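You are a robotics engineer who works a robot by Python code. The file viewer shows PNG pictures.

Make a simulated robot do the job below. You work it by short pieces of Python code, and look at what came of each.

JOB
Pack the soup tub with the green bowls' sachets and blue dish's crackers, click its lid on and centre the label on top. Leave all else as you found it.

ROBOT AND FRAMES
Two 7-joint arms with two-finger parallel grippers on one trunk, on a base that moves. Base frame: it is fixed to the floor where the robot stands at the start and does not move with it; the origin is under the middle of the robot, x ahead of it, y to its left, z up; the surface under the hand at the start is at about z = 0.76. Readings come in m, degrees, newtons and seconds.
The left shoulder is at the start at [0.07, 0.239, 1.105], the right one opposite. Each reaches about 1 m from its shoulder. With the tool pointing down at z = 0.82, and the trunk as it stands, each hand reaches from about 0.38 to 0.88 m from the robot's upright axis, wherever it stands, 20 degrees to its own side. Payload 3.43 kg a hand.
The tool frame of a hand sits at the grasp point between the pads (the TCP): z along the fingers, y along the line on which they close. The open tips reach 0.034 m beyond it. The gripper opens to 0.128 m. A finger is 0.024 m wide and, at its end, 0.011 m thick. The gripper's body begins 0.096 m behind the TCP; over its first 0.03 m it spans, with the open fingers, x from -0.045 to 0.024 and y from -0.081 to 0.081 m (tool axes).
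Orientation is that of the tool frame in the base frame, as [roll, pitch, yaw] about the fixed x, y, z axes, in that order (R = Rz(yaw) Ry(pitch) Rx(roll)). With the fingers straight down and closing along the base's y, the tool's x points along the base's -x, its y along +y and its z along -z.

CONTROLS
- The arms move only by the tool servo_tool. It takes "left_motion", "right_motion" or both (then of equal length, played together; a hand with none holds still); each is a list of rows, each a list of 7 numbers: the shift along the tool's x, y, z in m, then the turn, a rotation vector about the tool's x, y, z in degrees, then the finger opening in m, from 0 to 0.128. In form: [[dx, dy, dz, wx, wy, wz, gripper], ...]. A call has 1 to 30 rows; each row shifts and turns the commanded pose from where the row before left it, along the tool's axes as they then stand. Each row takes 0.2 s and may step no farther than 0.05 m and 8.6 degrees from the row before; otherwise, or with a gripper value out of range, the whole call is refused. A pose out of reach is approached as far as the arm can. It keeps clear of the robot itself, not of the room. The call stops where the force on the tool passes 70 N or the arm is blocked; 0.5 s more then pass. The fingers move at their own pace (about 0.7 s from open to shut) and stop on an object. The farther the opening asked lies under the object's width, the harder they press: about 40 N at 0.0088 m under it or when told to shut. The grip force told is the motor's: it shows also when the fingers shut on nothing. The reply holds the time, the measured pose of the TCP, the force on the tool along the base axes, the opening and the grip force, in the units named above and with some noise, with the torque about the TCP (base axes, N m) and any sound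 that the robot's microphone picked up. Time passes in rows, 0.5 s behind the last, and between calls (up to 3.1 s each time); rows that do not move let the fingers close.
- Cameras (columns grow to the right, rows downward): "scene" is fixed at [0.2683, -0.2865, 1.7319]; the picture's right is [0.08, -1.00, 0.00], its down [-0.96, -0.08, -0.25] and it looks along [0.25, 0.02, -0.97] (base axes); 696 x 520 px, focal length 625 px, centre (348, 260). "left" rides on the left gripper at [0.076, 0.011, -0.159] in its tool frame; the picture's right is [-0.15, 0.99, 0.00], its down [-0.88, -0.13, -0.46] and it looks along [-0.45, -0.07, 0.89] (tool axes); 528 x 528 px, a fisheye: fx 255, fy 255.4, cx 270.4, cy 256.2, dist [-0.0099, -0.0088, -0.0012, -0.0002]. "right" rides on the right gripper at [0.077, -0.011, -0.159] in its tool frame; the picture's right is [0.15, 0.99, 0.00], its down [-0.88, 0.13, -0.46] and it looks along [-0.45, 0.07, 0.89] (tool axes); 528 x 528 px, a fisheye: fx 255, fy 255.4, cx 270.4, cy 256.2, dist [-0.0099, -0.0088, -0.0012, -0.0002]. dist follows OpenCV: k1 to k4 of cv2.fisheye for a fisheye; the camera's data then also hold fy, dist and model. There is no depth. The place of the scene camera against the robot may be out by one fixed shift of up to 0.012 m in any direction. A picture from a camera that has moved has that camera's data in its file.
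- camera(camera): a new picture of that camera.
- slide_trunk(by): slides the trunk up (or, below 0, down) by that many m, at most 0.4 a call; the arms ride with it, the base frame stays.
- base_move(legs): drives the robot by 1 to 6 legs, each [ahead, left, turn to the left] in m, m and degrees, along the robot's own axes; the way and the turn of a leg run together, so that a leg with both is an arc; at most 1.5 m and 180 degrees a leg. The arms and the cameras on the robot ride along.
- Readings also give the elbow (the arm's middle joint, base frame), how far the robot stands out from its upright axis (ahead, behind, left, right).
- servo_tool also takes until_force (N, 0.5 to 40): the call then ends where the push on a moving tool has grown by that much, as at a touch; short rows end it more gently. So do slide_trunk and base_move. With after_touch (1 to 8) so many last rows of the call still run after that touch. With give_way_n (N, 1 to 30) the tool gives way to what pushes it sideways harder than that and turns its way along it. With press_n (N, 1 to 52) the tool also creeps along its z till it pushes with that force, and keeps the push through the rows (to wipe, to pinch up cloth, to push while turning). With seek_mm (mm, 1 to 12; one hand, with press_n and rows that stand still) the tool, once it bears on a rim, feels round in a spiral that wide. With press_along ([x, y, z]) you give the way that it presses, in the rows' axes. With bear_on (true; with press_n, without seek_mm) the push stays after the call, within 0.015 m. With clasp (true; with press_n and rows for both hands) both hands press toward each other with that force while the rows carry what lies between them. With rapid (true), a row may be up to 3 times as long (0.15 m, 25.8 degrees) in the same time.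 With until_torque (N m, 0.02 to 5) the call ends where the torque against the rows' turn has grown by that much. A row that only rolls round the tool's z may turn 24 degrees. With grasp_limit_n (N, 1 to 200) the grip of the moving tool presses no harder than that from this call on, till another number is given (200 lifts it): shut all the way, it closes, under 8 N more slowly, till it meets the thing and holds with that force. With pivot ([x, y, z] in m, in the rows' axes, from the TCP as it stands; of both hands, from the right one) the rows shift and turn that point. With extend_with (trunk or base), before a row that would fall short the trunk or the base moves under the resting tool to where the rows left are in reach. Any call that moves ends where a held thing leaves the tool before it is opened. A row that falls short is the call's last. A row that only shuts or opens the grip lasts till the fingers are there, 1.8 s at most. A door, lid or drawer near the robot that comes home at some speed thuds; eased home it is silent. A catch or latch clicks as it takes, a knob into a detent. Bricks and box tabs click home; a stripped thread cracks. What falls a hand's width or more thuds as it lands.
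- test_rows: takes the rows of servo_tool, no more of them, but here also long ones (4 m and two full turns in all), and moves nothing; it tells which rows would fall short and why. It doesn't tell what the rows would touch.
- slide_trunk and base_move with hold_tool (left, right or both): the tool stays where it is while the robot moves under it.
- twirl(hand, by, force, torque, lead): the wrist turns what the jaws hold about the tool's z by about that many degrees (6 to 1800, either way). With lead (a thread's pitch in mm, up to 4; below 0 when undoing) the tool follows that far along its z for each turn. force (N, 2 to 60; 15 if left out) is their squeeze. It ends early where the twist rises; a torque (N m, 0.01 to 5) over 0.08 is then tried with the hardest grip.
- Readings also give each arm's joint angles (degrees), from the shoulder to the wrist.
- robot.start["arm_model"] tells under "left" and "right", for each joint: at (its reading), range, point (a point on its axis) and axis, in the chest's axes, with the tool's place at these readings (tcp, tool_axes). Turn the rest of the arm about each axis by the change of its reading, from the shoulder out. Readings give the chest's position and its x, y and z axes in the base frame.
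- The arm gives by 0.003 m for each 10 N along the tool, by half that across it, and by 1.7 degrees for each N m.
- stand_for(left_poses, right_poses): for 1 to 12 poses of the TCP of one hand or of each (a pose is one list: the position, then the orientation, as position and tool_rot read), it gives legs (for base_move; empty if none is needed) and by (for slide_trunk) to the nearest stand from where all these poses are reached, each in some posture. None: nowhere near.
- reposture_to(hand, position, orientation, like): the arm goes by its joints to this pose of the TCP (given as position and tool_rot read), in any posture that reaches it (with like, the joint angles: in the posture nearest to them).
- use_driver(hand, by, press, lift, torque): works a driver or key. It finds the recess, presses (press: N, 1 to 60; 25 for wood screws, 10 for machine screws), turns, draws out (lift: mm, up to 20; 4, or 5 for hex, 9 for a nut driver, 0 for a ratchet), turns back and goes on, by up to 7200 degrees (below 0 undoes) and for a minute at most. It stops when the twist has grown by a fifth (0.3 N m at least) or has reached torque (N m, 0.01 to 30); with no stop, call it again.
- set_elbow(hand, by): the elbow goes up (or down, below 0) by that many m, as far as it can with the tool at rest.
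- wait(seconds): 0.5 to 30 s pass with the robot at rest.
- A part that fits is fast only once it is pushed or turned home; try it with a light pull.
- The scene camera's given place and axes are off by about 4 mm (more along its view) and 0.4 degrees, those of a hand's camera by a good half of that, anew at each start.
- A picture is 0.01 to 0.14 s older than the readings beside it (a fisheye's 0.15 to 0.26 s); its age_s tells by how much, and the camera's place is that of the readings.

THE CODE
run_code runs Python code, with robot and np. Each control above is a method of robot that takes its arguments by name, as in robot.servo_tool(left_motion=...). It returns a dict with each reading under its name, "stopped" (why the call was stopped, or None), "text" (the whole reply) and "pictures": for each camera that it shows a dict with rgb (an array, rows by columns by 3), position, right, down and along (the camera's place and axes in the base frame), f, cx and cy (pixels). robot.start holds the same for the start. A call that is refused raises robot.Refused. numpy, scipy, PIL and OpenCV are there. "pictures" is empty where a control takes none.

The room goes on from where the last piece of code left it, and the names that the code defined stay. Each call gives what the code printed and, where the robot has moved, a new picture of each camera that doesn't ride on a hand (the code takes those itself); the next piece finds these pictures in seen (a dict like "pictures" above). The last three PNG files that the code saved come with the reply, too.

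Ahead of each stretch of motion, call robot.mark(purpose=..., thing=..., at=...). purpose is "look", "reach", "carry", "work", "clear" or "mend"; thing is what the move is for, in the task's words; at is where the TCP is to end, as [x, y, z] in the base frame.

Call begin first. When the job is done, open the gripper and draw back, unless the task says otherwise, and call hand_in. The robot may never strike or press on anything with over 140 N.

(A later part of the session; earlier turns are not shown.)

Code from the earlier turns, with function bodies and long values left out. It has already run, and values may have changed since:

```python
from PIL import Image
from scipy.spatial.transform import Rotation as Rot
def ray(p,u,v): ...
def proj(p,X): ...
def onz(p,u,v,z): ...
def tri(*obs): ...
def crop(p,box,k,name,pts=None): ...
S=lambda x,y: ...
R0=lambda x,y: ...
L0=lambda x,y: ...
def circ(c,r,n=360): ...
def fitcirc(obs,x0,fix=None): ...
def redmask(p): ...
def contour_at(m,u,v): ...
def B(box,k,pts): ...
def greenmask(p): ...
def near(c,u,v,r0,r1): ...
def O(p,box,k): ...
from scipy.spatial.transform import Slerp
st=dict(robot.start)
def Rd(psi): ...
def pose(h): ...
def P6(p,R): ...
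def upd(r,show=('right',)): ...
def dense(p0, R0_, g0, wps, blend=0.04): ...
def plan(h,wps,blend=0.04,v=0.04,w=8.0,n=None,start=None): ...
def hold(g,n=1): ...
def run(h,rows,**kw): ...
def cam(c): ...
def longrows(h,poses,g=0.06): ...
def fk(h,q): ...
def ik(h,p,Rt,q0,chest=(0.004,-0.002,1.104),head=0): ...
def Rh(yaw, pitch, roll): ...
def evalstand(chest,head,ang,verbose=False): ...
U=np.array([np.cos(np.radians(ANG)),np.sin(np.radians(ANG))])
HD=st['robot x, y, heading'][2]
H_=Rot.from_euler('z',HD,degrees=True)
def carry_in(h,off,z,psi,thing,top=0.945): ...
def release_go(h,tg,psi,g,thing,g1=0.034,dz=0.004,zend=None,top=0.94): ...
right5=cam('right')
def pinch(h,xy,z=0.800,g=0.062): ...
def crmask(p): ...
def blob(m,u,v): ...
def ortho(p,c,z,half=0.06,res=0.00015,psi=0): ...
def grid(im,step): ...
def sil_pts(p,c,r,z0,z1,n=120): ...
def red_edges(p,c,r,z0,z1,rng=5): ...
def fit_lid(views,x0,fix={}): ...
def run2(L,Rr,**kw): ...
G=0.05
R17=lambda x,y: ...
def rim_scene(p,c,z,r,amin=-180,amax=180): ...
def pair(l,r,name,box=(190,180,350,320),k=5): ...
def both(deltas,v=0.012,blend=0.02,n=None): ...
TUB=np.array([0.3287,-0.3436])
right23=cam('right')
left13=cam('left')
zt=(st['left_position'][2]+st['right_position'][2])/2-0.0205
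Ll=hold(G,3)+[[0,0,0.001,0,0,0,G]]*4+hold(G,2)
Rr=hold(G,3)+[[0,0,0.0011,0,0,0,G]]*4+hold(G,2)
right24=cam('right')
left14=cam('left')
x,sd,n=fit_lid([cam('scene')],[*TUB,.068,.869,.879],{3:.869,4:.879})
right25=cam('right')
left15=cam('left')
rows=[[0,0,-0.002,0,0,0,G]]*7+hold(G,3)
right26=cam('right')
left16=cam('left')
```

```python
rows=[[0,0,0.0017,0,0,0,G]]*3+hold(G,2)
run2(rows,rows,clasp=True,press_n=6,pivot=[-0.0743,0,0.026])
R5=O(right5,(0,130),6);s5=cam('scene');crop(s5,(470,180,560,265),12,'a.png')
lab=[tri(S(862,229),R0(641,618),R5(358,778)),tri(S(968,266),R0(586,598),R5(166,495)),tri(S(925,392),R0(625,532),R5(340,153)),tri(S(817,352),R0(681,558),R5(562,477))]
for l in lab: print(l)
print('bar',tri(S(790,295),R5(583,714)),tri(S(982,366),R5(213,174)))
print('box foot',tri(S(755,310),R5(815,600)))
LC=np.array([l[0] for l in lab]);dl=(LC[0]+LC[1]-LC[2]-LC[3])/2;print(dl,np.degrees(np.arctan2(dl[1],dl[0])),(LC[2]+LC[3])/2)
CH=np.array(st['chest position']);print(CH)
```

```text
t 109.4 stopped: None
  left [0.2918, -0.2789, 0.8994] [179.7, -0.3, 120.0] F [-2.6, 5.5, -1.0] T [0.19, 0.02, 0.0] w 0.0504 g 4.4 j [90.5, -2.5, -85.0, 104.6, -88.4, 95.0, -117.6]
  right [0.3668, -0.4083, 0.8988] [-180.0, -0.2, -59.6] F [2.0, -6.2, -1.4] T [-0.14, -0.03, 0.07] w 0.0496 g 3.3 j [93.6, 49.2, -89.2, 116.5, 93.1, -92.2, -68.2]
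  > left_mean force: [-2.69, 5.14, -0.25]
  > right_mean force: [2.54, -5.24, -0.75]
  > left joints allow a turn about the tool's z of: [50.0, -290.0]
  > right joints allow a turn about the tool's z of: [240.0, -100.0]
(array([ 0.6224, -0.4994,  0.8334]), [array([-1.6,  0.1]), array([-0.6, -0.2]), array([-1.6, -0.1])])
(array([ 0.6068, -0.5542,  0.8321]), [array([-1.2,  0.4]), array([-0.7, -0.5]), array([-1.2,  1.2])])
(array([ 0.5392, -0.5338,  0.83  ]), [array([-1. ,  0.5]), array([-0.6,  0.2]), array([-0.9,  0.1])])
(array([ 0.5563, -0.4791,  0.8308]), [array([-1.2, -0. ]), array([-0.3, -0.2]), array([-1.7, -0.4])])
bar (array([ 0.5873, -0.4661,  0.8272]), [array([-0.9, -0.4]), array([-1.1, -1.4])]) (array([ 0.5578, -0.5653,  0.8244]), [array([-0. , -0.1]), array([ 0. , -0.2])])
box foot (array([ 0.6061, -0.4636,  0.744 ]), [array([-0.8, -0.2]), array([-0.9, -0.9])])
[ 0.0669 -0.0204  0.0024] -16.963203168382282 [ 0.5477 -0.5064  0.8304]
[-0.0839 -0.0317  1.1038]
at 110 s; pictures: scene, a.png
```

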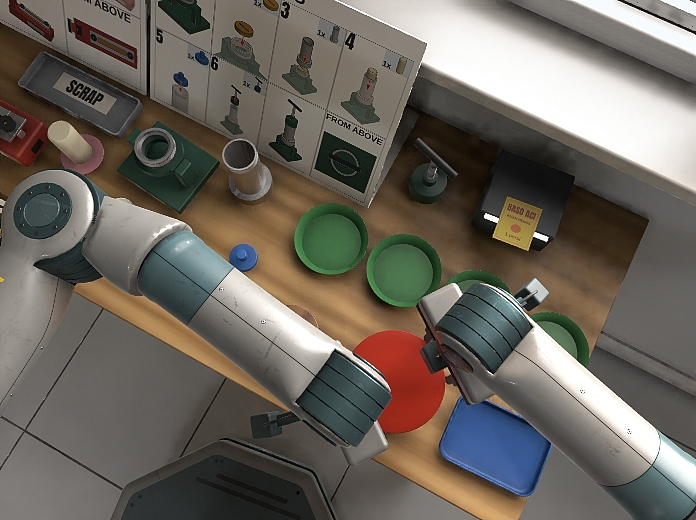

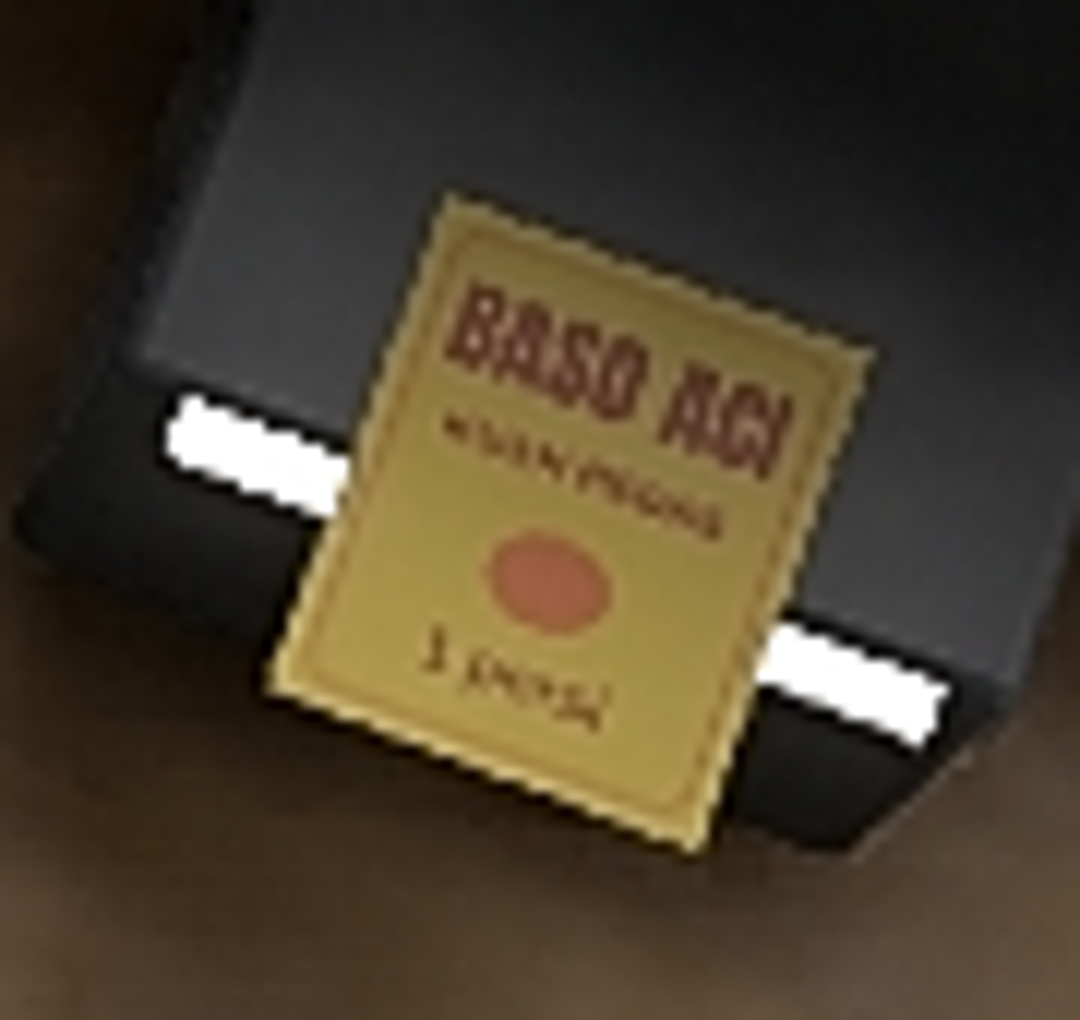

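```python
rows=[[0,0,0.001,0,0,0,G]]*2+hold(G,3)
run2(rows,rows,clasp=True,press_n=6,pivot=[-0.0743,0,0.026])
right27=cam('right');left17=cam('left');pair(left17,right27,'b.png')
def Rl(yaw,pitch,obl=12):
    R=Rh(yaw,pitch,-90)*Rot.from_euler('y',-obl,degrees=True);return R
RG=Rl(-17,22);print(RG.as_matrix().T)
edge=np.array([0.546,-0.507,0.835]);dL=np.array([np.cos(np.radians(-17)),np.sin(np.radians(-17)),0])
tip=edge+0.014*dL;pg=tip-RG.apply([0,0,.034]);print(pg)
RP=Rl(45,17);pp=np.array([*TUB,.897])-0.021*np.array([np.cos(np.radians(45)),np.sin(np.radians(45)),0])-RP.apply([0,0,.034])
sq=[([.385,-.435,.92],Rd(120)),(pg-RG.apply([0,0,.07])+[0,0,.03],RG),(pg,RG),(pg+[-.03,0.01,.09],RG),(pp+[0,0,.03],RP),(pp,RP)]
print(robot.test_rows(right_motion=longrows('right',sq))['text'])
q=np.array(st['right_joint angles'])
pa,Ra=pose('right')
for p,R in sq:
    for t in (.25,.5,.75,1):
        q,e,m,el=ik('right',pa+(np.array(p)-pa)*t,Slerp([0,1],Rot.concatenate([Ra,R]))(t),q,CH,HD)
        print(np.round(q),round(e,1),el.round(2),(H_.apply(fk('right',q)[2][5])+CH).round(3))
    pa,Ra=np.array(p),R;print()
```

```text
t 110.7 stopped: None
  left [0.2914, -0.2787, 0.8985] [179.7, -0.3, 120.0] F [-2.8, 5.6, 1.4] T [0.16, 0.03, 0.03] w 0.0504 g 4.7 j [90.3, -2.5, -85.2, 104.7, -88.6, 94.9, -117.5]
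  right [0.3678, -0.4068, 0.8983] [-180.0, -0.2, -59.6] F [2.9, -5.0, 0.3] T [-0.11, -0.09, 0.05] w 0.0497 g 3.4 j [93.5, 49.2, -89.2, 116.5, 93.0, -92.1, -68.2]
  > left_mean force: [-3.01, 6.2, 0.88]
  > right_mean force: [2.41, -5.07, -0.11]
  > left joints allow a turn about the tool's z of: [50.0, -290.0]
  > right joints allow a turn about the tool's z of: [240.0, -100.0]
[[-0.1016 -0.9918 -0.0779]
 [-0.3582  0.1095 -0.9272]
 [ 0.9281 -0.0663 -0.3664]]
[ 0.5278 -0.5088  0.8475]
every row is in reach
[ 104.   49. -103.  114.   97.  -84.  -71.] 0.0 [ 0.13 -0.65  1.17] [ 0.372 -0.413  1.14 ]
[ 105.   49. -104.  113.   98.  -84.  -73.] 0.0 [ 0.13 -0.65  1.18] [ 0.376 -0.421  1.145]
[ 106.   49. -105.  112.   99.  -84.  -74.] 0.0 [ 0.12 -0.65  1.18] [ 0.381 -0.428  1.151]
[ 106.   49. -105.  110.  100.  -84.  -76.] 0.0 [ 0.12 -0.65  1.19] [ 0.385 -0.435  1.156]

[ 98.  58. -95. 118.  85. -75. -66.] 0.0 [ 0.07 -0.68  1.14] [ 0.335 -0.466  1.141]
[ 88.  65. -87. 124.  67. -64. -54.] 0.0 [ 0.02 -0.69  1.1 ] [ 0.29  -0.485  1.106]
[ 75.  69. -81. 127.  42. -53. -35.] 0.0 [-0.01 -0.7   1.06] [ 0.258 -0.492  1.053]
[ 58.  68. -73. 128.  10. -49. -11.] 0.0 [-0.02 -0.69  1.02] [ 0.244 -0.489  0.99 ]

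[ 57.  66. -73. 124.   9. -48. -11.] 0.0 [-0.01 -0.69  1.  ] [ 0.26  -0.49   0.976]
[ 56.  64. -72. 121.   8. -47. -11.] 0.0 [ 0.   -0.68  0.99] [ 0.276 -0.491  0.962]
[ 55.  62. -72. 117.   7. -45. -12.] 0.0 [ 0.01 -0.68  0.98] [ 0.293 -0.492  0.948]
[ 54.  59. -72. 114.   6. -44. -12.] 0.0 [ 0.02 -0.67  0.97] [ 0.309 -0.493  0.934]

[ 56.  61. -71. 117.   9. -46. -13.] 0.0 [ 0.02 -0.68  0.98] [ 0.301 -0.491  0.956]
[ 58.  62. -71. 119.  12. -48. -15.] 0.0 [ 0.02 -0.68  0.99] [ 0.294 -0.488  0.979]
[ 60.  63. -70. 122.  15. -50. -16.] 0.0 [ 0.01 -0.68  1.  ] [ 0.286 -0.486  1.001]
[ 62.  64. -69. 124.  18. -52. -17.] 0.0 [ 0.01 -0.69  1.01] [ 0.279 -0.483  1.024]

[ 61.  73. -72. 128.  23. -32. -25.] 0.0 [-0.05 -0.7   1.04] [ 0.23  -0.515  1.019]
[ 68.  80. -83. 129.  44. -13. -49.] 0.0 [-0.09 -0.71  1.07] [ 0.198 -0.544  1.014]
[   9.   71.  -13.  128.  105.  -32. -119.] 0.0 [-0.13 -0.68  0.96] [ 0.18  -0.565  1.009]
[   5.   47.   10.  127.  109.  -69. -126.] 0.0 [-0.11 -0.6   0.82] [ 0.175 -0.577  1.004]

[   6.   42.   13.  127.  106.  -74. -125.] 0.0 [-0.1  -0.58  0.8 ] [ 0.175 -0.577  0.997]
[   5.   41.   13.  126.  106.  -75. -126.] 0.0 [-0.1  -0.57  0.79] [ 0.175 -0.577  0.989]
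[   4.   40.   13.  126.  105.  -76. -127.] 0.0 [-0.1  -0.56  0.78] [ 0.175 -0.577  0.982]
[   4.   39.   13.  126.  105.  -76. -128.] 0.0 [-0.1  -0.56  0.78] [ 0.175 -0.577  0.974]
at 111 s; pictures: scene, b.png
```

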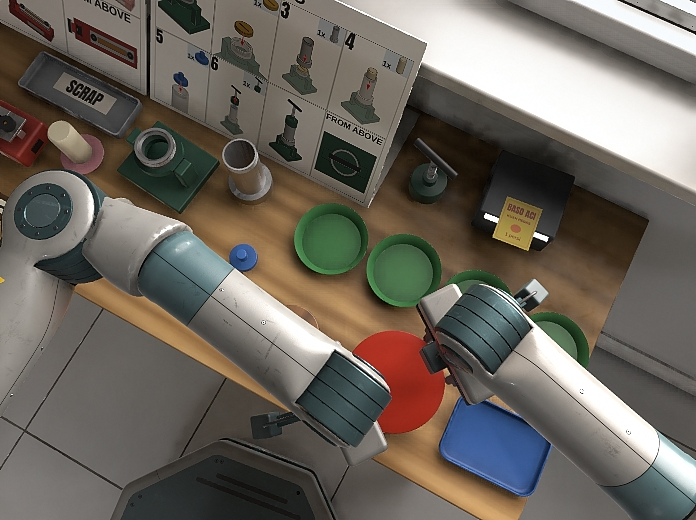

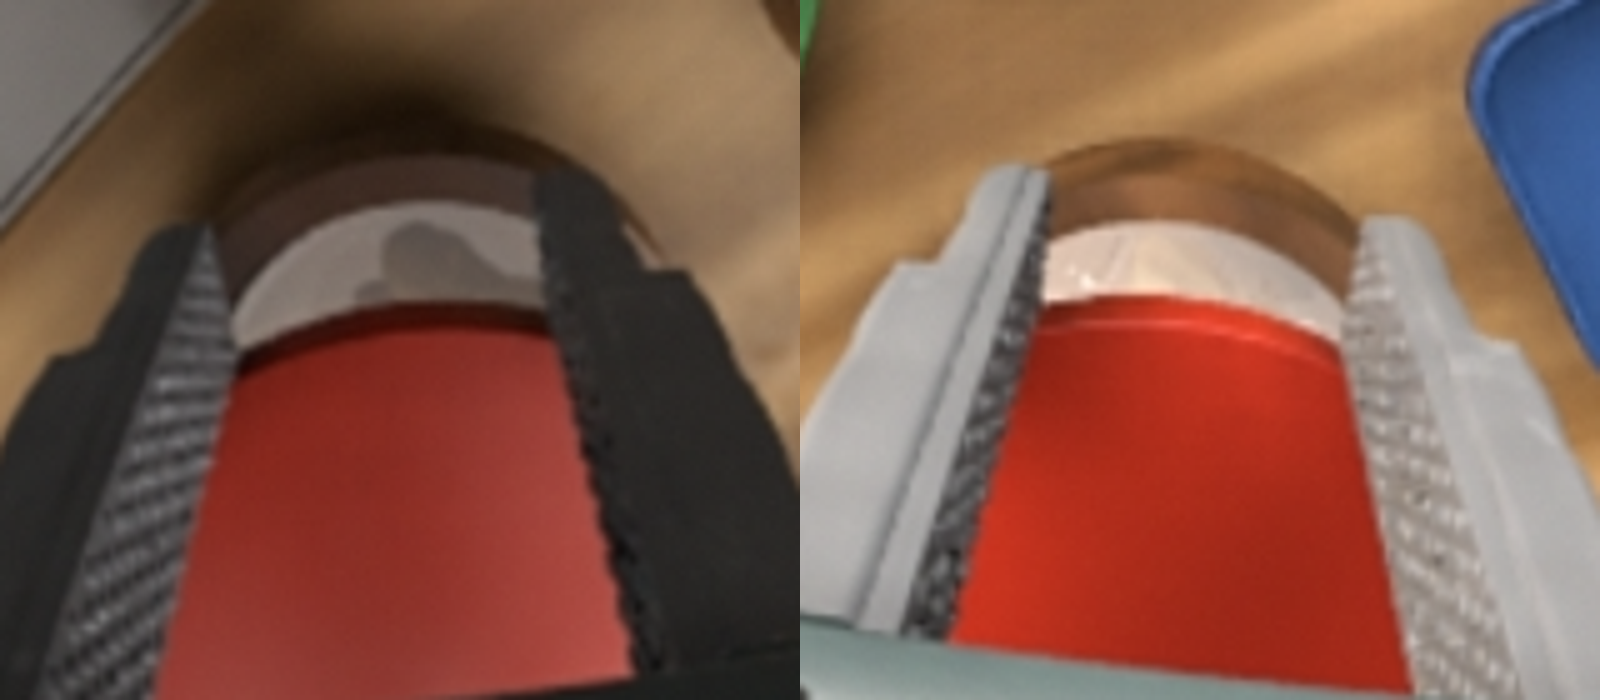

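```python
def boxpts(x,y,z,n=7):
    return np.stack(np.meshgrid(np.linspace(*x,n),np.linspace(*y,n),np.linspace(*z,n)),-1).reshape(-1,3)
def handpts(g):
    return np.vstack([boxpts((-.012,.012),(-g/2-.011,g/2+.011),(0.008,.034)),boxpts((-.012,.012),(-g/2-.022,g/2+.022),(-.096,.008)),boxpts((-.03,.03),(-.082,.082),(-.17,-.096)),boxpts((-.055,.045),(-.045,.045),(-.28,-.096)),boxpts((.05,.1),(-.03,.01),(-.19,-.14))])
BOW=[(.5474,-.2368),(.5061,-.3546),(.4564,-.4689),(.3986,-.5813)]
def dcyl(P,c,r,zt):
    a=np.hypot(P[:,0]-c[0],P[:,1]-c[1])-r;b=P[:,2]-zt
    return np.where((a>0)&(b>0),np.hypot(a,b),np.maximum(a,b)).min()
def clear(h,rows):
    p,R=pose(h);o=[]
    for w in rows:
        p=p+R.apply(w[:3]);R=R*Rot.from_rotvec(w[3:6],degrees=True);P=p+R.apply(handpts(w[6]))
        o.append((round(dcyl(P,TUB,.069,.88)*1000),round(min(dcyl(P,b,.058,.788) for b in BOW)*1000)))
    return o
pre=pg-RG.apply([0,0,.04])
pr,Rr0=pose('right');pl,Rl0=pose('left');U3=np.r_[U,0]
o=[[0.003,0,0,0,0,0,G],[0.006,0,0,0,0,0,G]]
Rr=plan('right',[([.41,-.455,.905],None,.04),(pre,RG,.028)],start=(pr-.008*U3,Rr0),w=7.5)
Ll=plan('left',[(pl+.03*U3+[0,0,.02],None,.04),([.315,-.195,.94],Rd(-60),.012)],start=(pl+.008*U3,Rl0),n=len(Rr))
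Rr=o+Rr;Ll=o+Ll
print(clear('right',Rr));print(clear('left',Ll));print(clear('right',longrows('right',[(pg,RG),(pg-[0,0,.005],RG)],.028)))
t=robot.test_rows(left_motion=Ll,right_motion=Rr)['text'];print(len(Rr),t)
```

```text
[(-4, 81), (2, 79), (7, 80), (18, 80), (31, 77), (43, 72), (53, 67), (62, 63), (58, 58), (45, 53), (36, 48), (33, 44), (30, 41), (26, 37), (25, 32)]
[(-3, 160), (3, 165), (5, 167), (10, 174), (17, 182), (23, 188), (29, 192), (34, 195), (39, 198), (44, 199), (50, 198), (56, 198), (63, 197), (67, 197), (69, 197)]
[(25, 16), (24, 11)]
15 every row is in reach
at 111 s; pictures: scene
```

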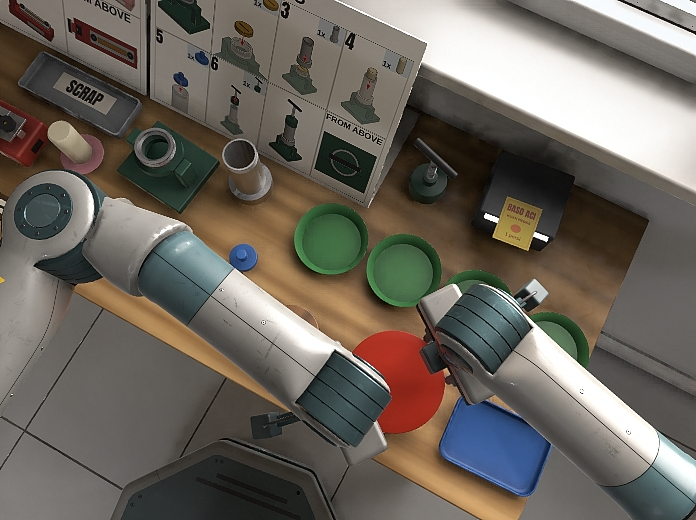

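```python
robot.mark(purpose='reach',thing='label',at=[*map(float,pg)])
run2(Ll,Rr)
right28=cam('right');Image.fromarray(right28['rgb']).resize((1056,1056),Image.LANCZOS).save('a.png')
left18=cam('left');Image.fromarray(left18['rgb']).resize((1056,1056),Image.LANCZOS).save('b.png')
crop(right28,(190,130,350,290),7,'c.png')
```

```text
t 114.7 stopped: None
  left [0.3159, -0.1959, 0.9388] [-179.9, 0.3, 119.9] F [-0.3, 1.3, 0.3] T [0.01, 0.02, 0.0] w 0.0133 g 0.0 j [92.8, 9.2, -80.7, 116.0, -83.8, 97.2, -117.5]
  right [0.4899, -0.5069, 0.8603] [-111.4, 4.8, -96.1] F [0.6, 0.6, -0.7] T [0.01, -0.02, 0.01] w 0.027 g 0.0 j [56.5, 64.2, -74.9, 121.5, 3.8, -46.6, -7.7]
  > left joints allow a turn about the tool's z of: [50.0, -340.0]
  > right joints allow a turn about the tool's z of: [290.0, -210.0]
at 115 s; pictures: scene, a.png, b.png, c.png
```

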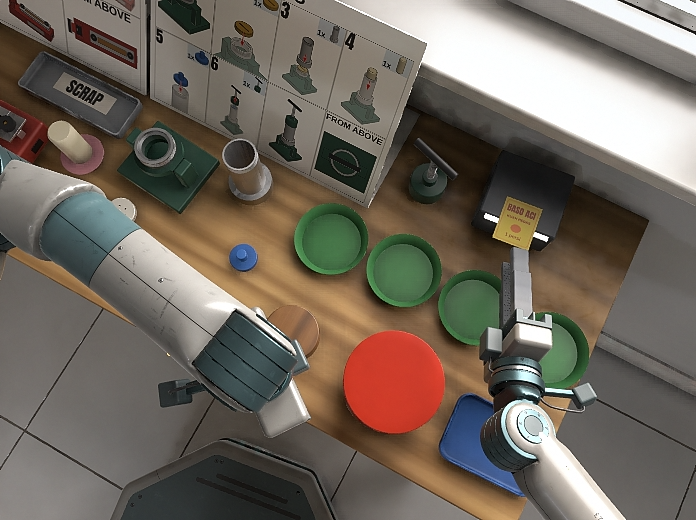

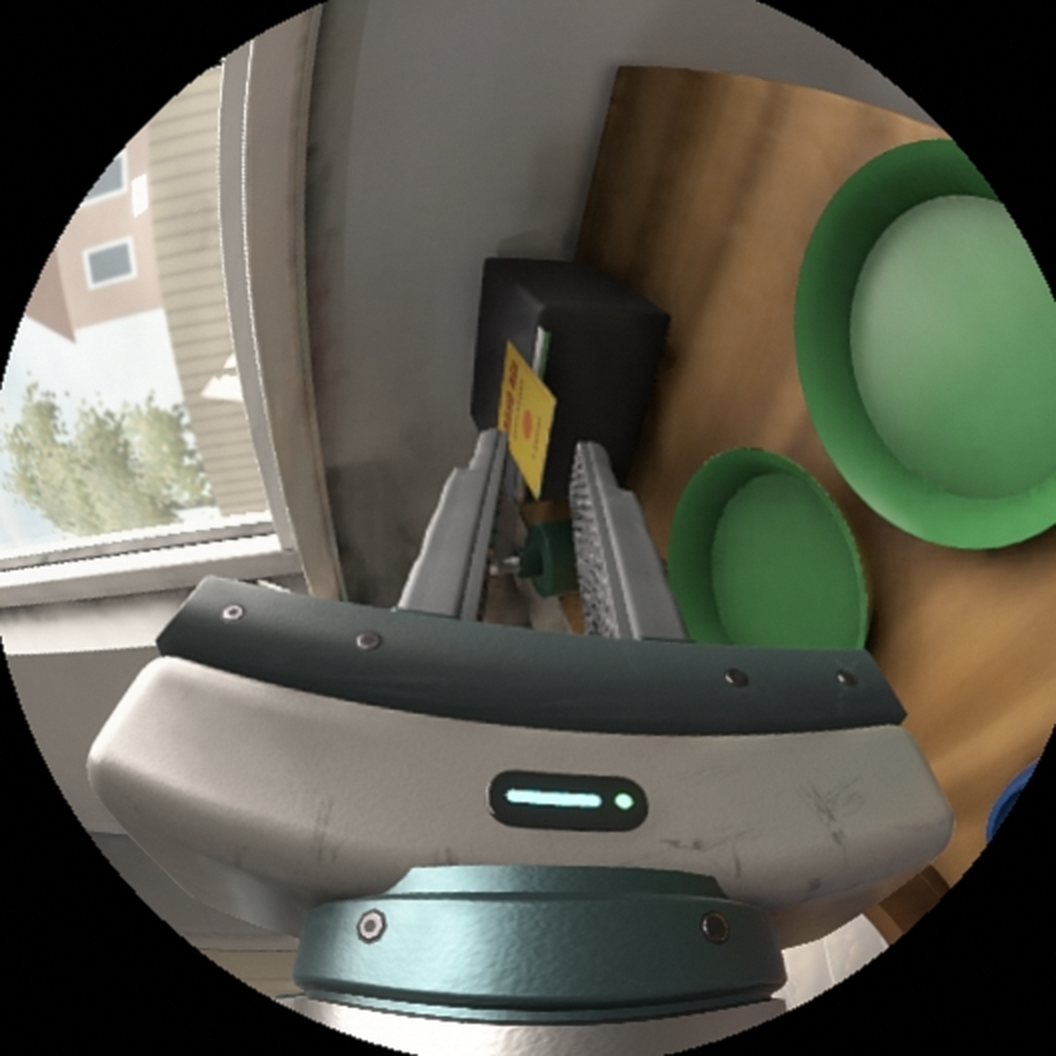

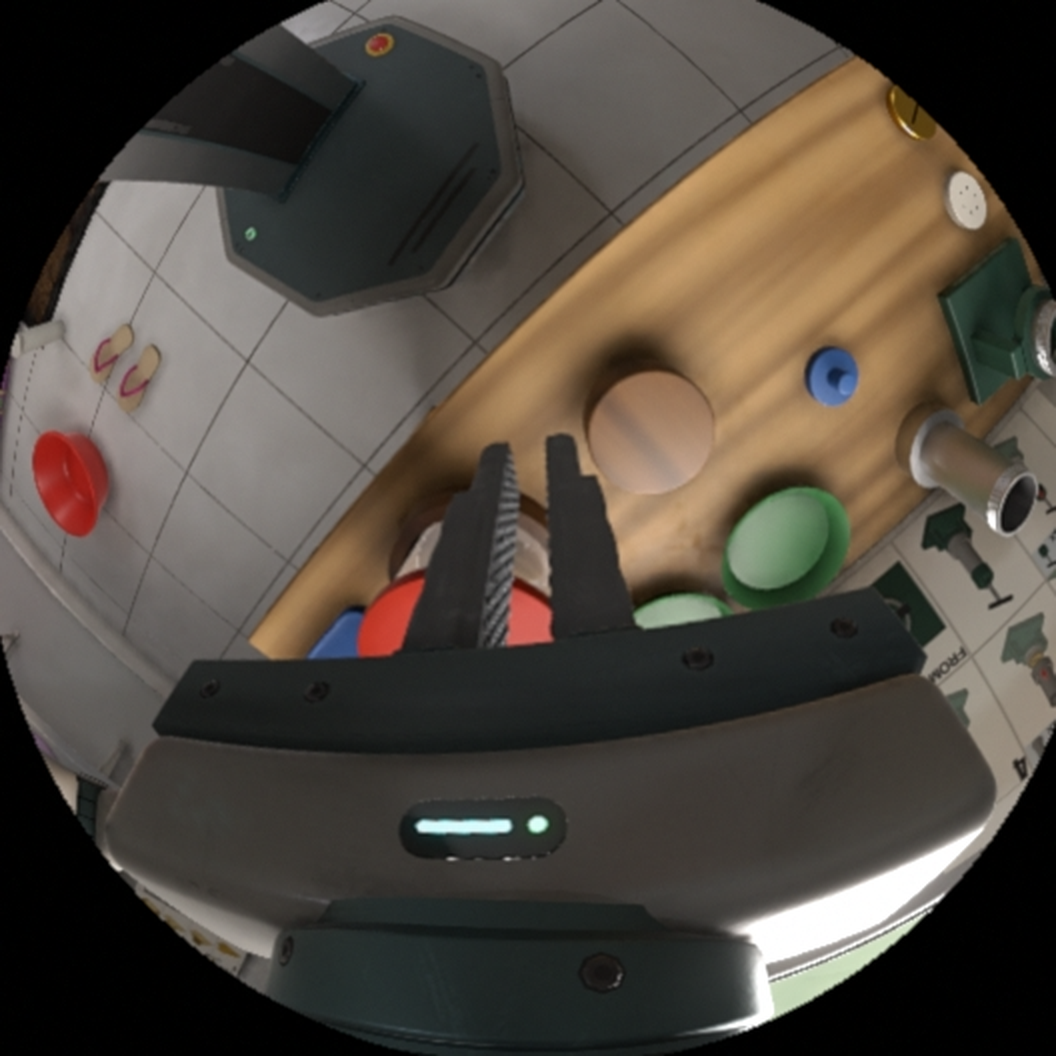

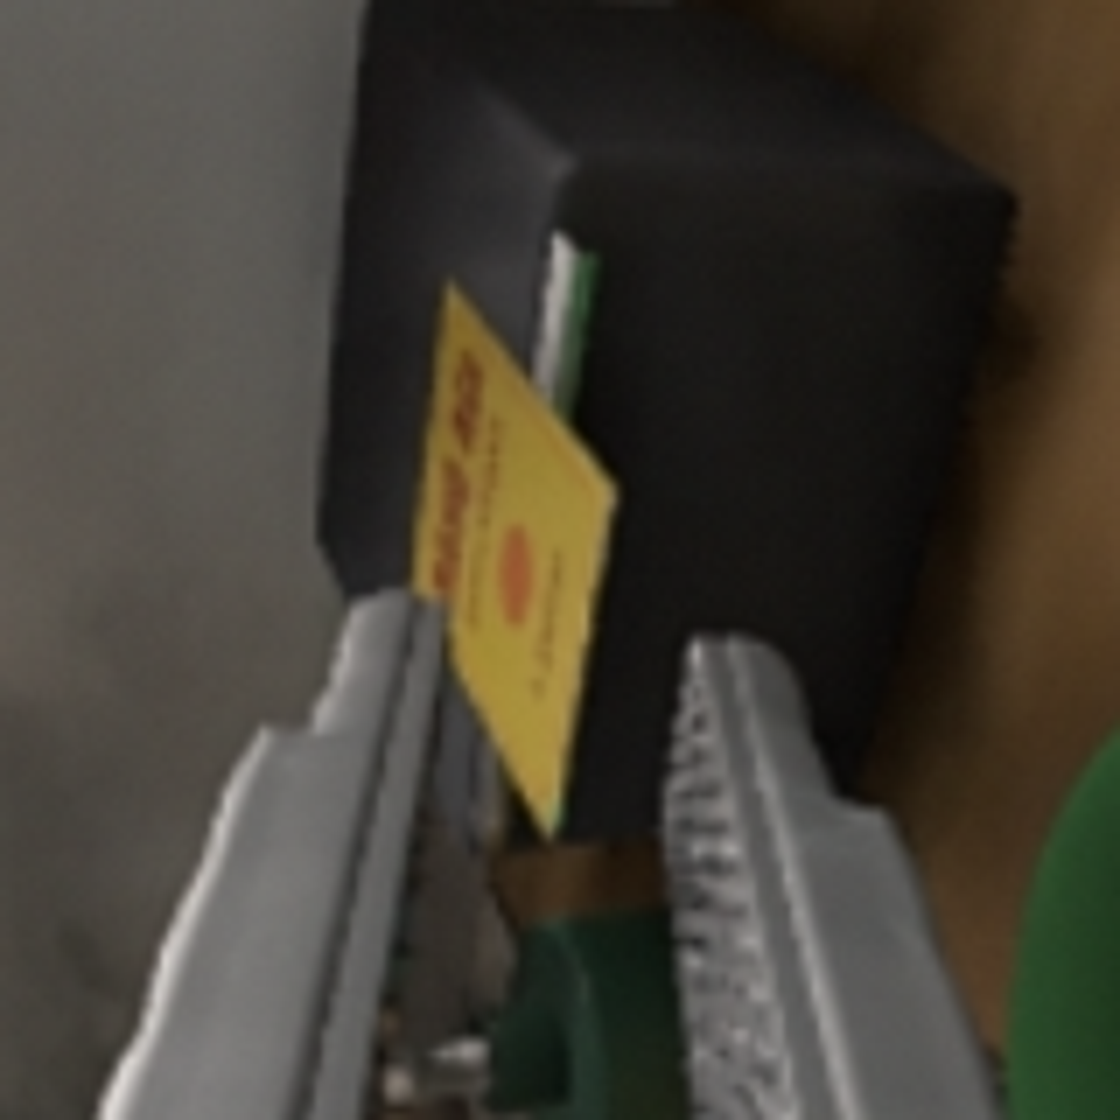

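```python
R28=O(right28,(190,130),7);S5=O(s5,(470,180),12)
c_nr=tri(S5(700,858),R28(618,490));c_nl=tri(S5(268,685),R28(551,842));c_fr=tri(S5(877,352),R28(449,277))
print(c_nr,c_nl,c_fr,sep='\n');b=tri(S5(925,748),R28(583,250));print('bar',b)
edge=(c_nr[0]+c_nl[0])/2;print(edge,'overhang',(b[0]-edge)@dL)
p,R=pose('right');print((proj(right28,[p+R.apply([x,y*.0135,.034]) for x in (.012,-.012) for y in (-1,1)])-[190,130]+.5)*7)
s6=cam('scene');x,sd,n=fit_lid([s6,cam('scene')],[*TUB,.068,.868,.878],{3:.868,4:.878});print(x*1000,sd,n);TUB=x[:2]
print('upper finger tip in scene',proj(s6,[p+R.apply([x_,-.0135-.011,.034]) for x_ in (.012,-.012)]))
crop(s6,(480,200,560,290),10,'a.png',proj(s6,[p+R.apply([x_,y_,.034]) for x_ in (.012,-.012) for y_ in (-.0135,-.0245)]))
```

```text
(array([ 0.5371, -0.5336,  0.835 ]), [array([-0.2,  0.1]), array([-0.2, -0.4])])
(array([ 0.5554, -0.48  ,  0.8352]), [array([0., 0.]), array([-0.,  0.])])
(array([ 0.6053, -0.5553,  0.8351]), [array([-0.3,  0.1]), array([-0.2, -0.4])])
bar (array([ 0.5541, -0.562 ,  0.8336]), [array([-0.1,  0. ]), array([-0.1, -0.2])])
[ 0.5462 -0.5068  0.8351] overhang 0.023651719913310346
[[455.9928 609.9364]
 [691.7859 642.548 ]
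 [431.6319 801.5498]
 [657.1039 831.356 ]]
[ 328.6697 -342.9163   68.2363  868.      878.    ] 0.17 [122, 122]
upper finger tip in scene [[527.5929 249.5906]
 [511.3348 246.247 ]]
at 115 s; pictures: a.png
```

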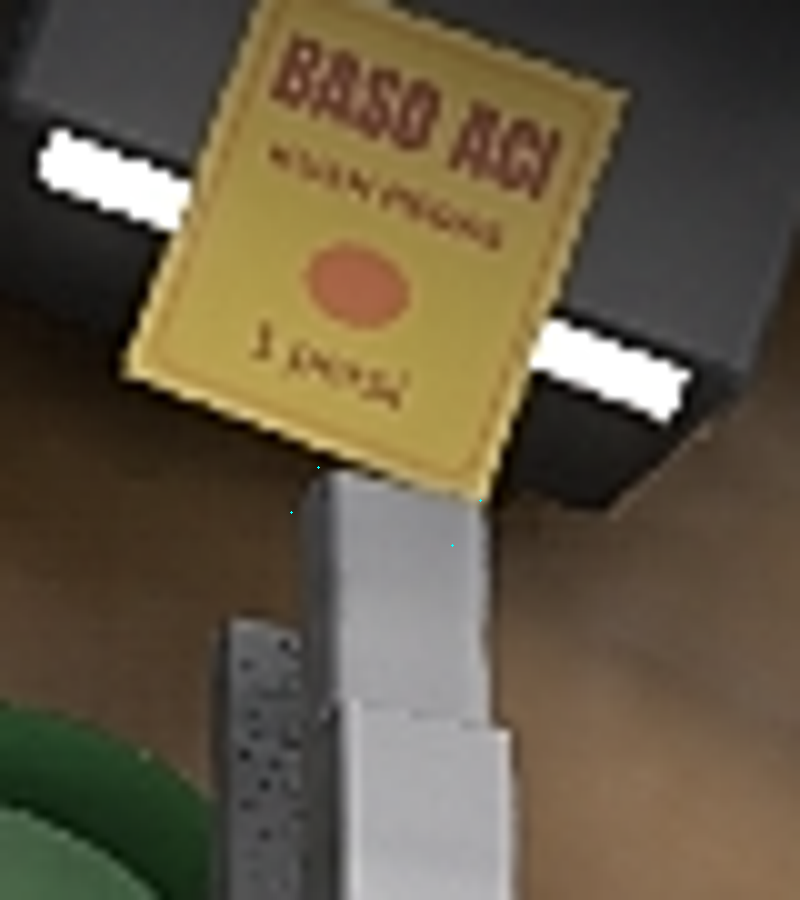

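```python
RG=Rl(-18,20);dL=np.array([np.cos(np.radians(-18)),np.sin(np.radians(-18)),0])
tip=edge+0.015*dL+[0,0,0.0005];pg=tip-RG.apply([0,0,.034])
rows=plan('right',[(pg,RG,0.022)],v=0.014);print(clear('right',rows))
r=run('right',rows)
right29=cam('right');crop(right29,(190,130,350,290),6,'b.png')
p,R=pose('right');tp=p+R.apply([0,0,.034]);print('tip err',tp-tip)
if np.linalg.norm(tp-tip)<0.003 and np.linalg.norm(r['right_contact_force'])<2.5:
    e=R.inv().apply(tip-tp)
    r=run('right',[[*map(float,e),0,0,0,0.012]]+hold(0.0),grasp_limit_n=15)
    right30=cam('right');crop(right30,(190,130,350,290),6,'a.png')
    s7=cam('scene');crop(s7,(470,180,560,270),10,'c.png')
```

```text
[(25, 28), (23, 23), (22, 17), (20, 13), (20, 12)]
t 116.1 stopped: None
  right [0.529, -0.5077, 0.8478] [-109.9, 3.9, -96.6] F [0.0, 0.1, -0.5] T [0.0, -0.02, -0.02] w 0.021 g 0.1 j [56.2, 59.3, -74.3, 115.0, 1.3, -45.4, -8.2]
  > right joints allow a turn about the tool's z of: [290.0, -210.0]
tip err [0.0004 0.0008 0.0007]
t 121.3 stopped: None
  right [0.528, -0.5078, 0.8489] [-109.2, 4.0, -96.4] F [-0.6, 0.4, 5.7] T [-0.05, -0.21, -0.03] w 0.0004 g 4.1 j [55.6, 59.4, -73.9, 114.8, 0.2, -44.9, -7.5]
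  > right joints allow a turn about the tool's z of: [290.0, -210.0]
at 121 s; pictures: scene, b.png, a.png, c.png
```

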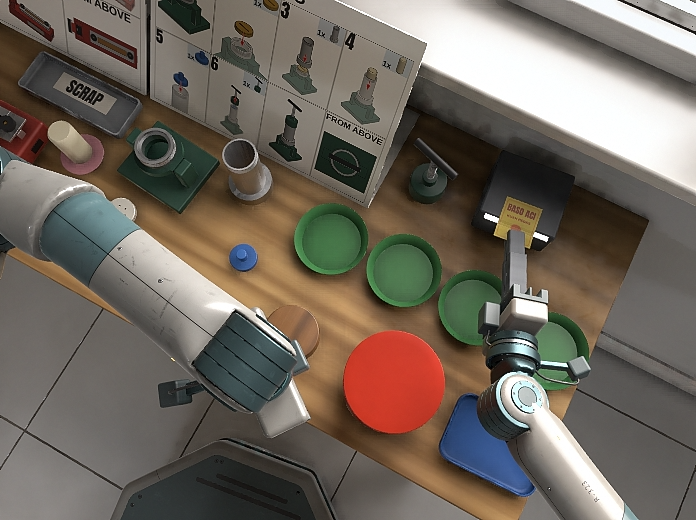

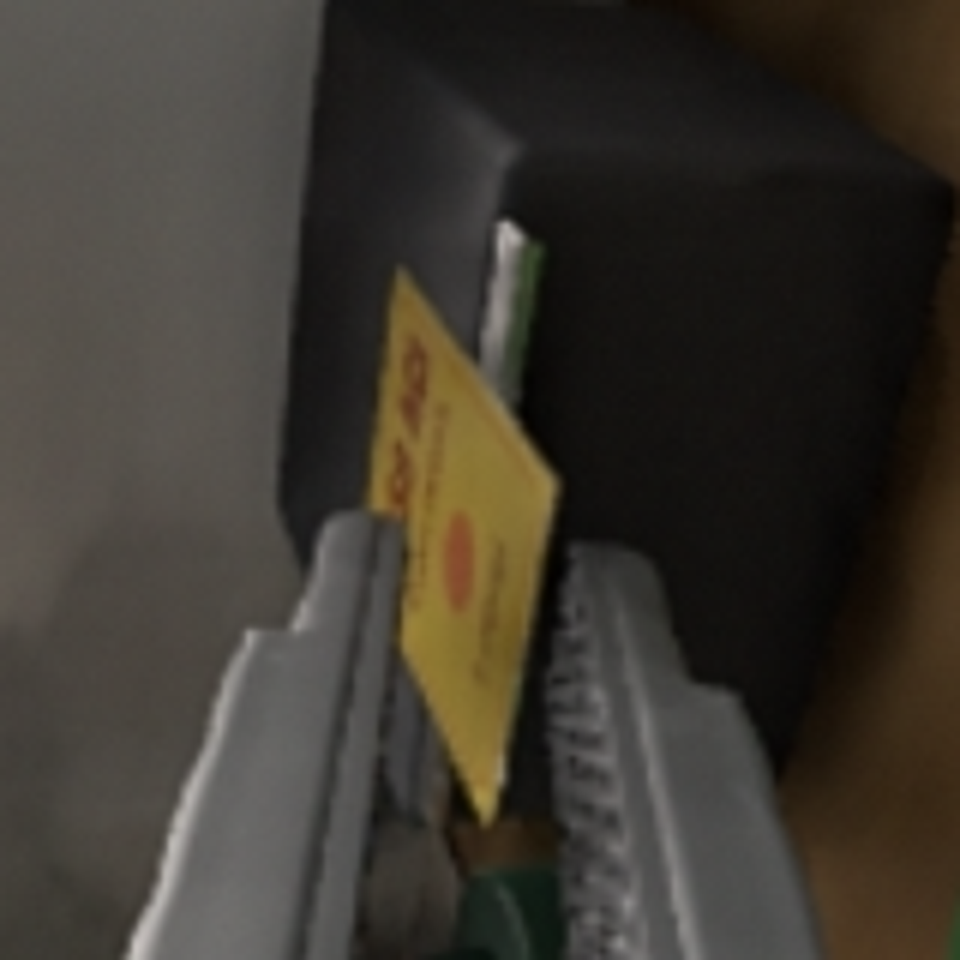

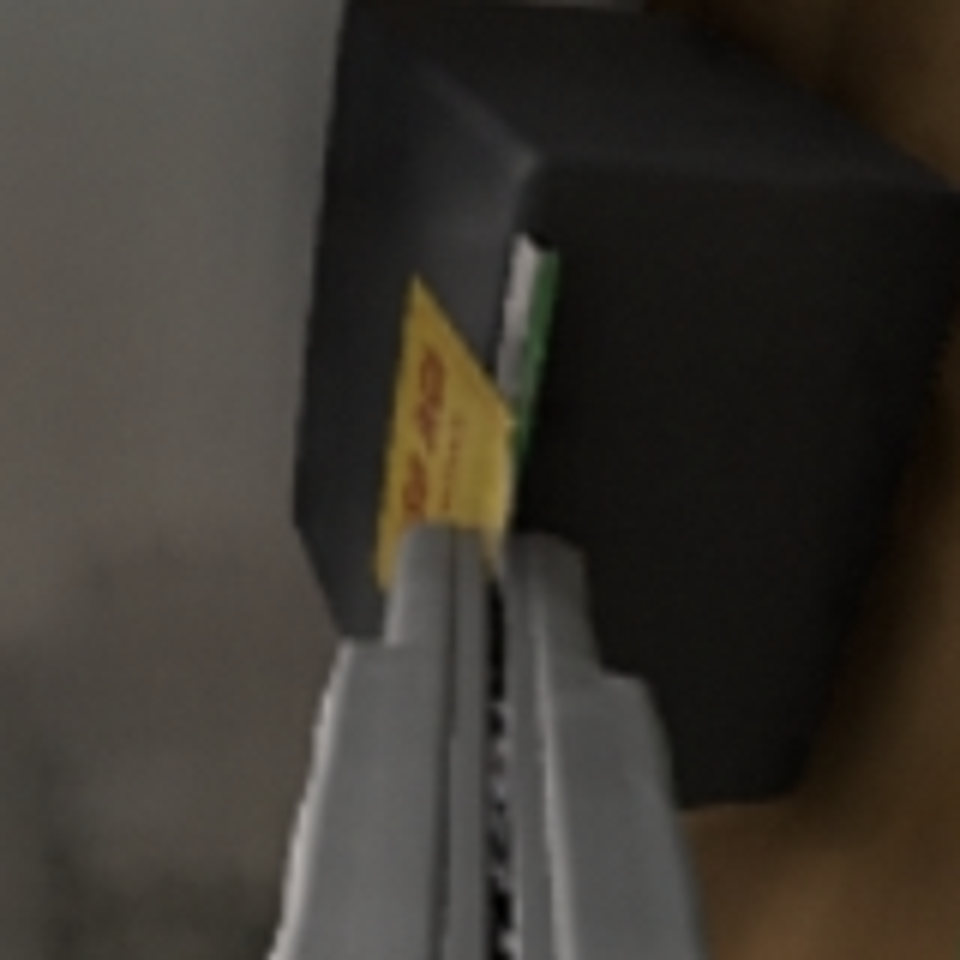

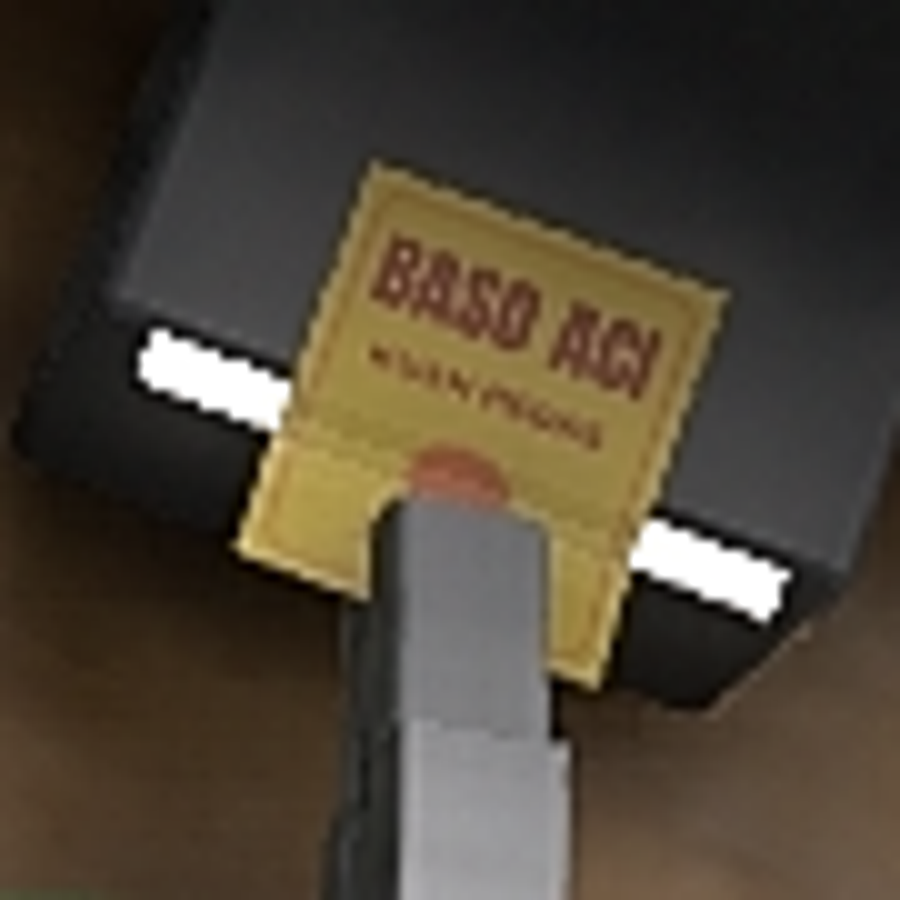

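```python
p,R=pose('right')
robot.mark(purpose='work',thing='label: peel it off the dispenser',at=[*map(float,p+0.008*dL+[0,0,.045])])
rows=hold(0.0)+plan('right',[(p+[0,0,.007],None,0),(p+0.003*dL+[0,0,.017],None,0),(p+0.008*dL+[0,0,.045],None,0)],v=0.005,blend=0.003)
r=run('right',rows,grasp_limit_n=30,until_force=16)
right31=cam('right');crop(right31,(190,130,350,290),6,'a.png')
s7=cam('scene');crop(s7,(470,170,580,280),8,'c.png')
```

```text
t 124.3 stopped: None
  right [0.5346, -0.5109, 0.8912] [-109.7, 4.1, -96.6] F [0.3, 0.2, 0.2] T [0.01, 0.03, 0.03] w 0.0004 g 3.9 j [61.2, 60.1, -73.9, 116.2, 8.4, -46.6, -12.0]
  > right joints allow a turn about the tool's z of: [290.0, -210.0]
at 124 s; pictures: scene, a.png, c.png
```

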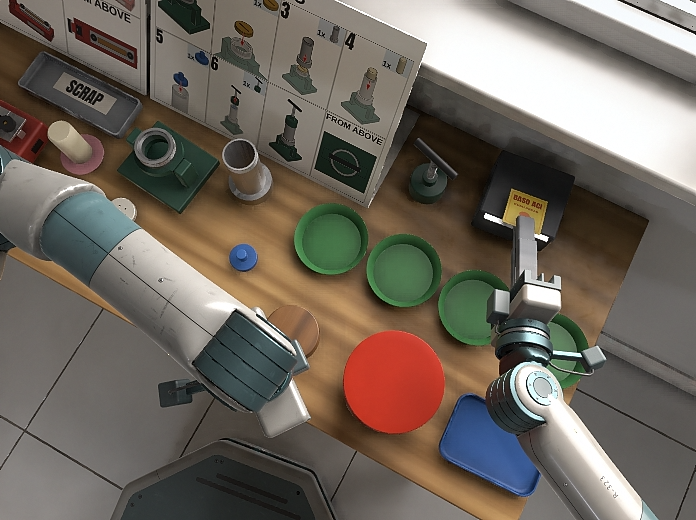

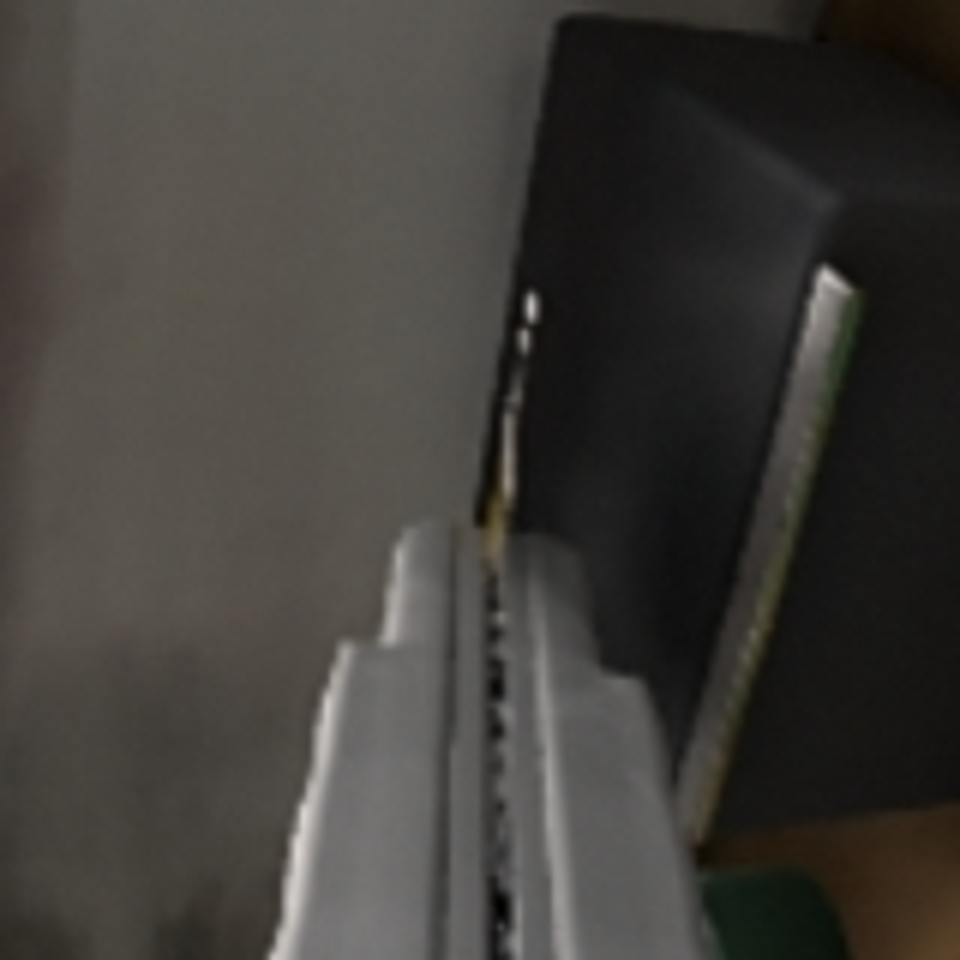

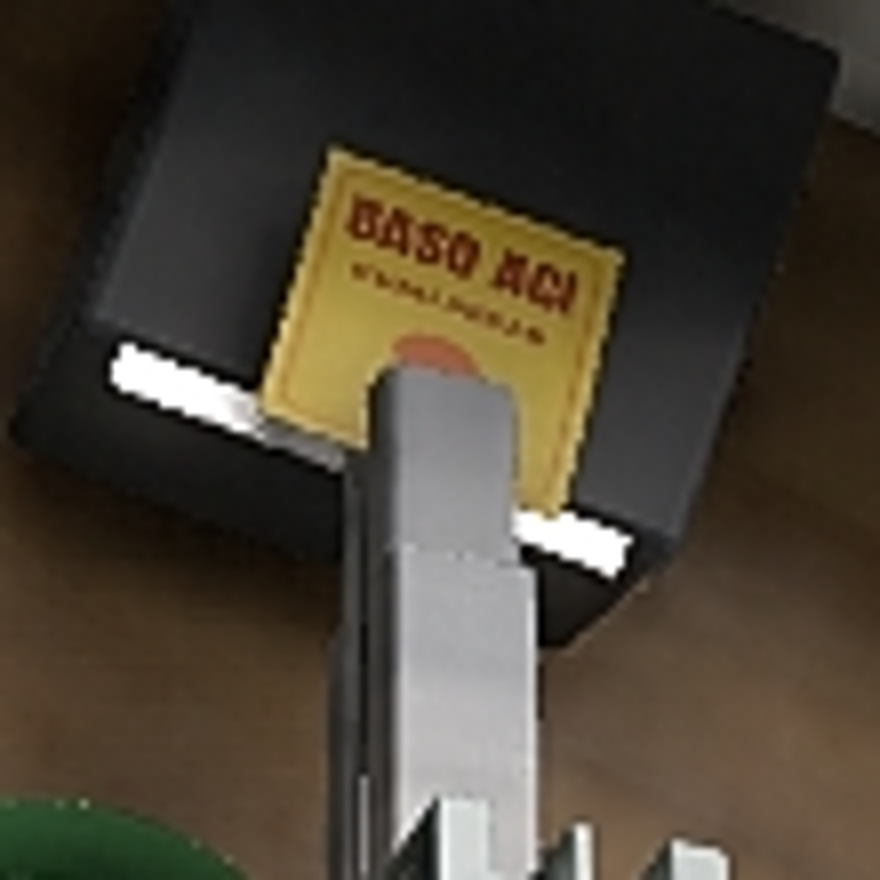

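```python
def lab_in_tool(obs,ys=(0.002,0.002,0,0)):
    p,R=pose('right');out=[]
    for (pc,u,v),y0 in zip(obs,ys):
        o=R.inv().apply(np.array(pc['position'])-p);d=R.inv().apply(ray(pc,u,v));out.append(o+d*(y0-o[1])/d[1])
    return np.array(out)
S7=O(s7,(470,170),8)
LT=lab_in_tool([S7(330,145),S7(626,253),S7(560,519),S7(260,413)]);print(LT,np.linalg.norm(LT[0]-LT[3]),np.linalg.norm(LT[1]-LT[2]),np.linalg.norm(LT[0]-LT[1]))
p,R=pose('right');X,e=tri(S7(626,253),O(right31,(190,130),6)(533,287));print(R.inv().apply(X-p),e)
far=(LT[0]+LT[1])/2;near_=(LT[2]+LT[3])/2
ZL=0.878;RP=Rl(45,17)
dd=RP.apply(far-near_);dd[2]=0;dd/=np.linalg.norm(dd);print(np.degrees(np.arctan2(dd[1],dd[0])))
pp=np.r_[TUB,ZL]+0.0357*dd-RP.apply(far);print(pp,'pad tip over lid',(pp+RP.apply([0,0,.034]))[2]-ZL)
rows=plan('right',[(p+[-.03,.01,.04],R*Rot.from_euler('y',-6,degrees=True),0),(pp+[0.02,-.01,.035],RP,0),(pp+[0,0,.010],RP,0)],v=0.028,w=6,blend=.03)
print(clear('right',rows));t=robot.test_rows(right_motion=rows)['text'];print(len(rows),t)
if 'every row' in t:
    robot.mark(purpose='carry',thing='label to the top of the lid',at=[*map(float,pp)])
    r=run('right',rows);print(r['right_elbow'])
    right32=cam('right');crop(right32,(190,110,400,320),5,'a.png')
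    s8=cam('scene');crop(s8,(335,320,460,445),8,'c.png')
```

```text
[[-0.0174  0.002   0.0966]
 [ 0.0391  0.002   0.0855]
 [ 0.0248  0.      0.0179]
 [-0.0301 -0.      0.0276]] 0.07023439217909812 0.06910639332580046 0.0575795257054835
[ 0.0373 -0.0001  0.083 ] [array([-0.5,  0.2]), array([-0.3, -0.8])]
45.86027287553181
[ 0.2981 -0.3845  0.9066] pad tip over lid 0.018886644777176387
[(49, 63), (53, 78), (56, 92), (58, 95), (56, 97), (58, 99), (60, 101), (57, 105), (44, 110), (37, 114), (37, 120), (36, 125), (29, 130), (17, 131), (13, 132)]
15 every row is in reach
t 128.3 stopped: None
  right [0.2994, -0.3844, 0.9168] [-106.7, 3.4, -33.4] F [-0.2, 0.8, -0.3] T [0.01, -0.02, 0.01] w 0.0004 g 4.5 j [115.5, 80.8, -139.8, 126.7, -4.6, 25.2, -12.9]
  > right joints allow a turn about the tool's z of: [190.0, -170.0]
[-0.1069, -0.7087, 1.1191]
at 128 s; pictures: scene, a.png, c.png
```

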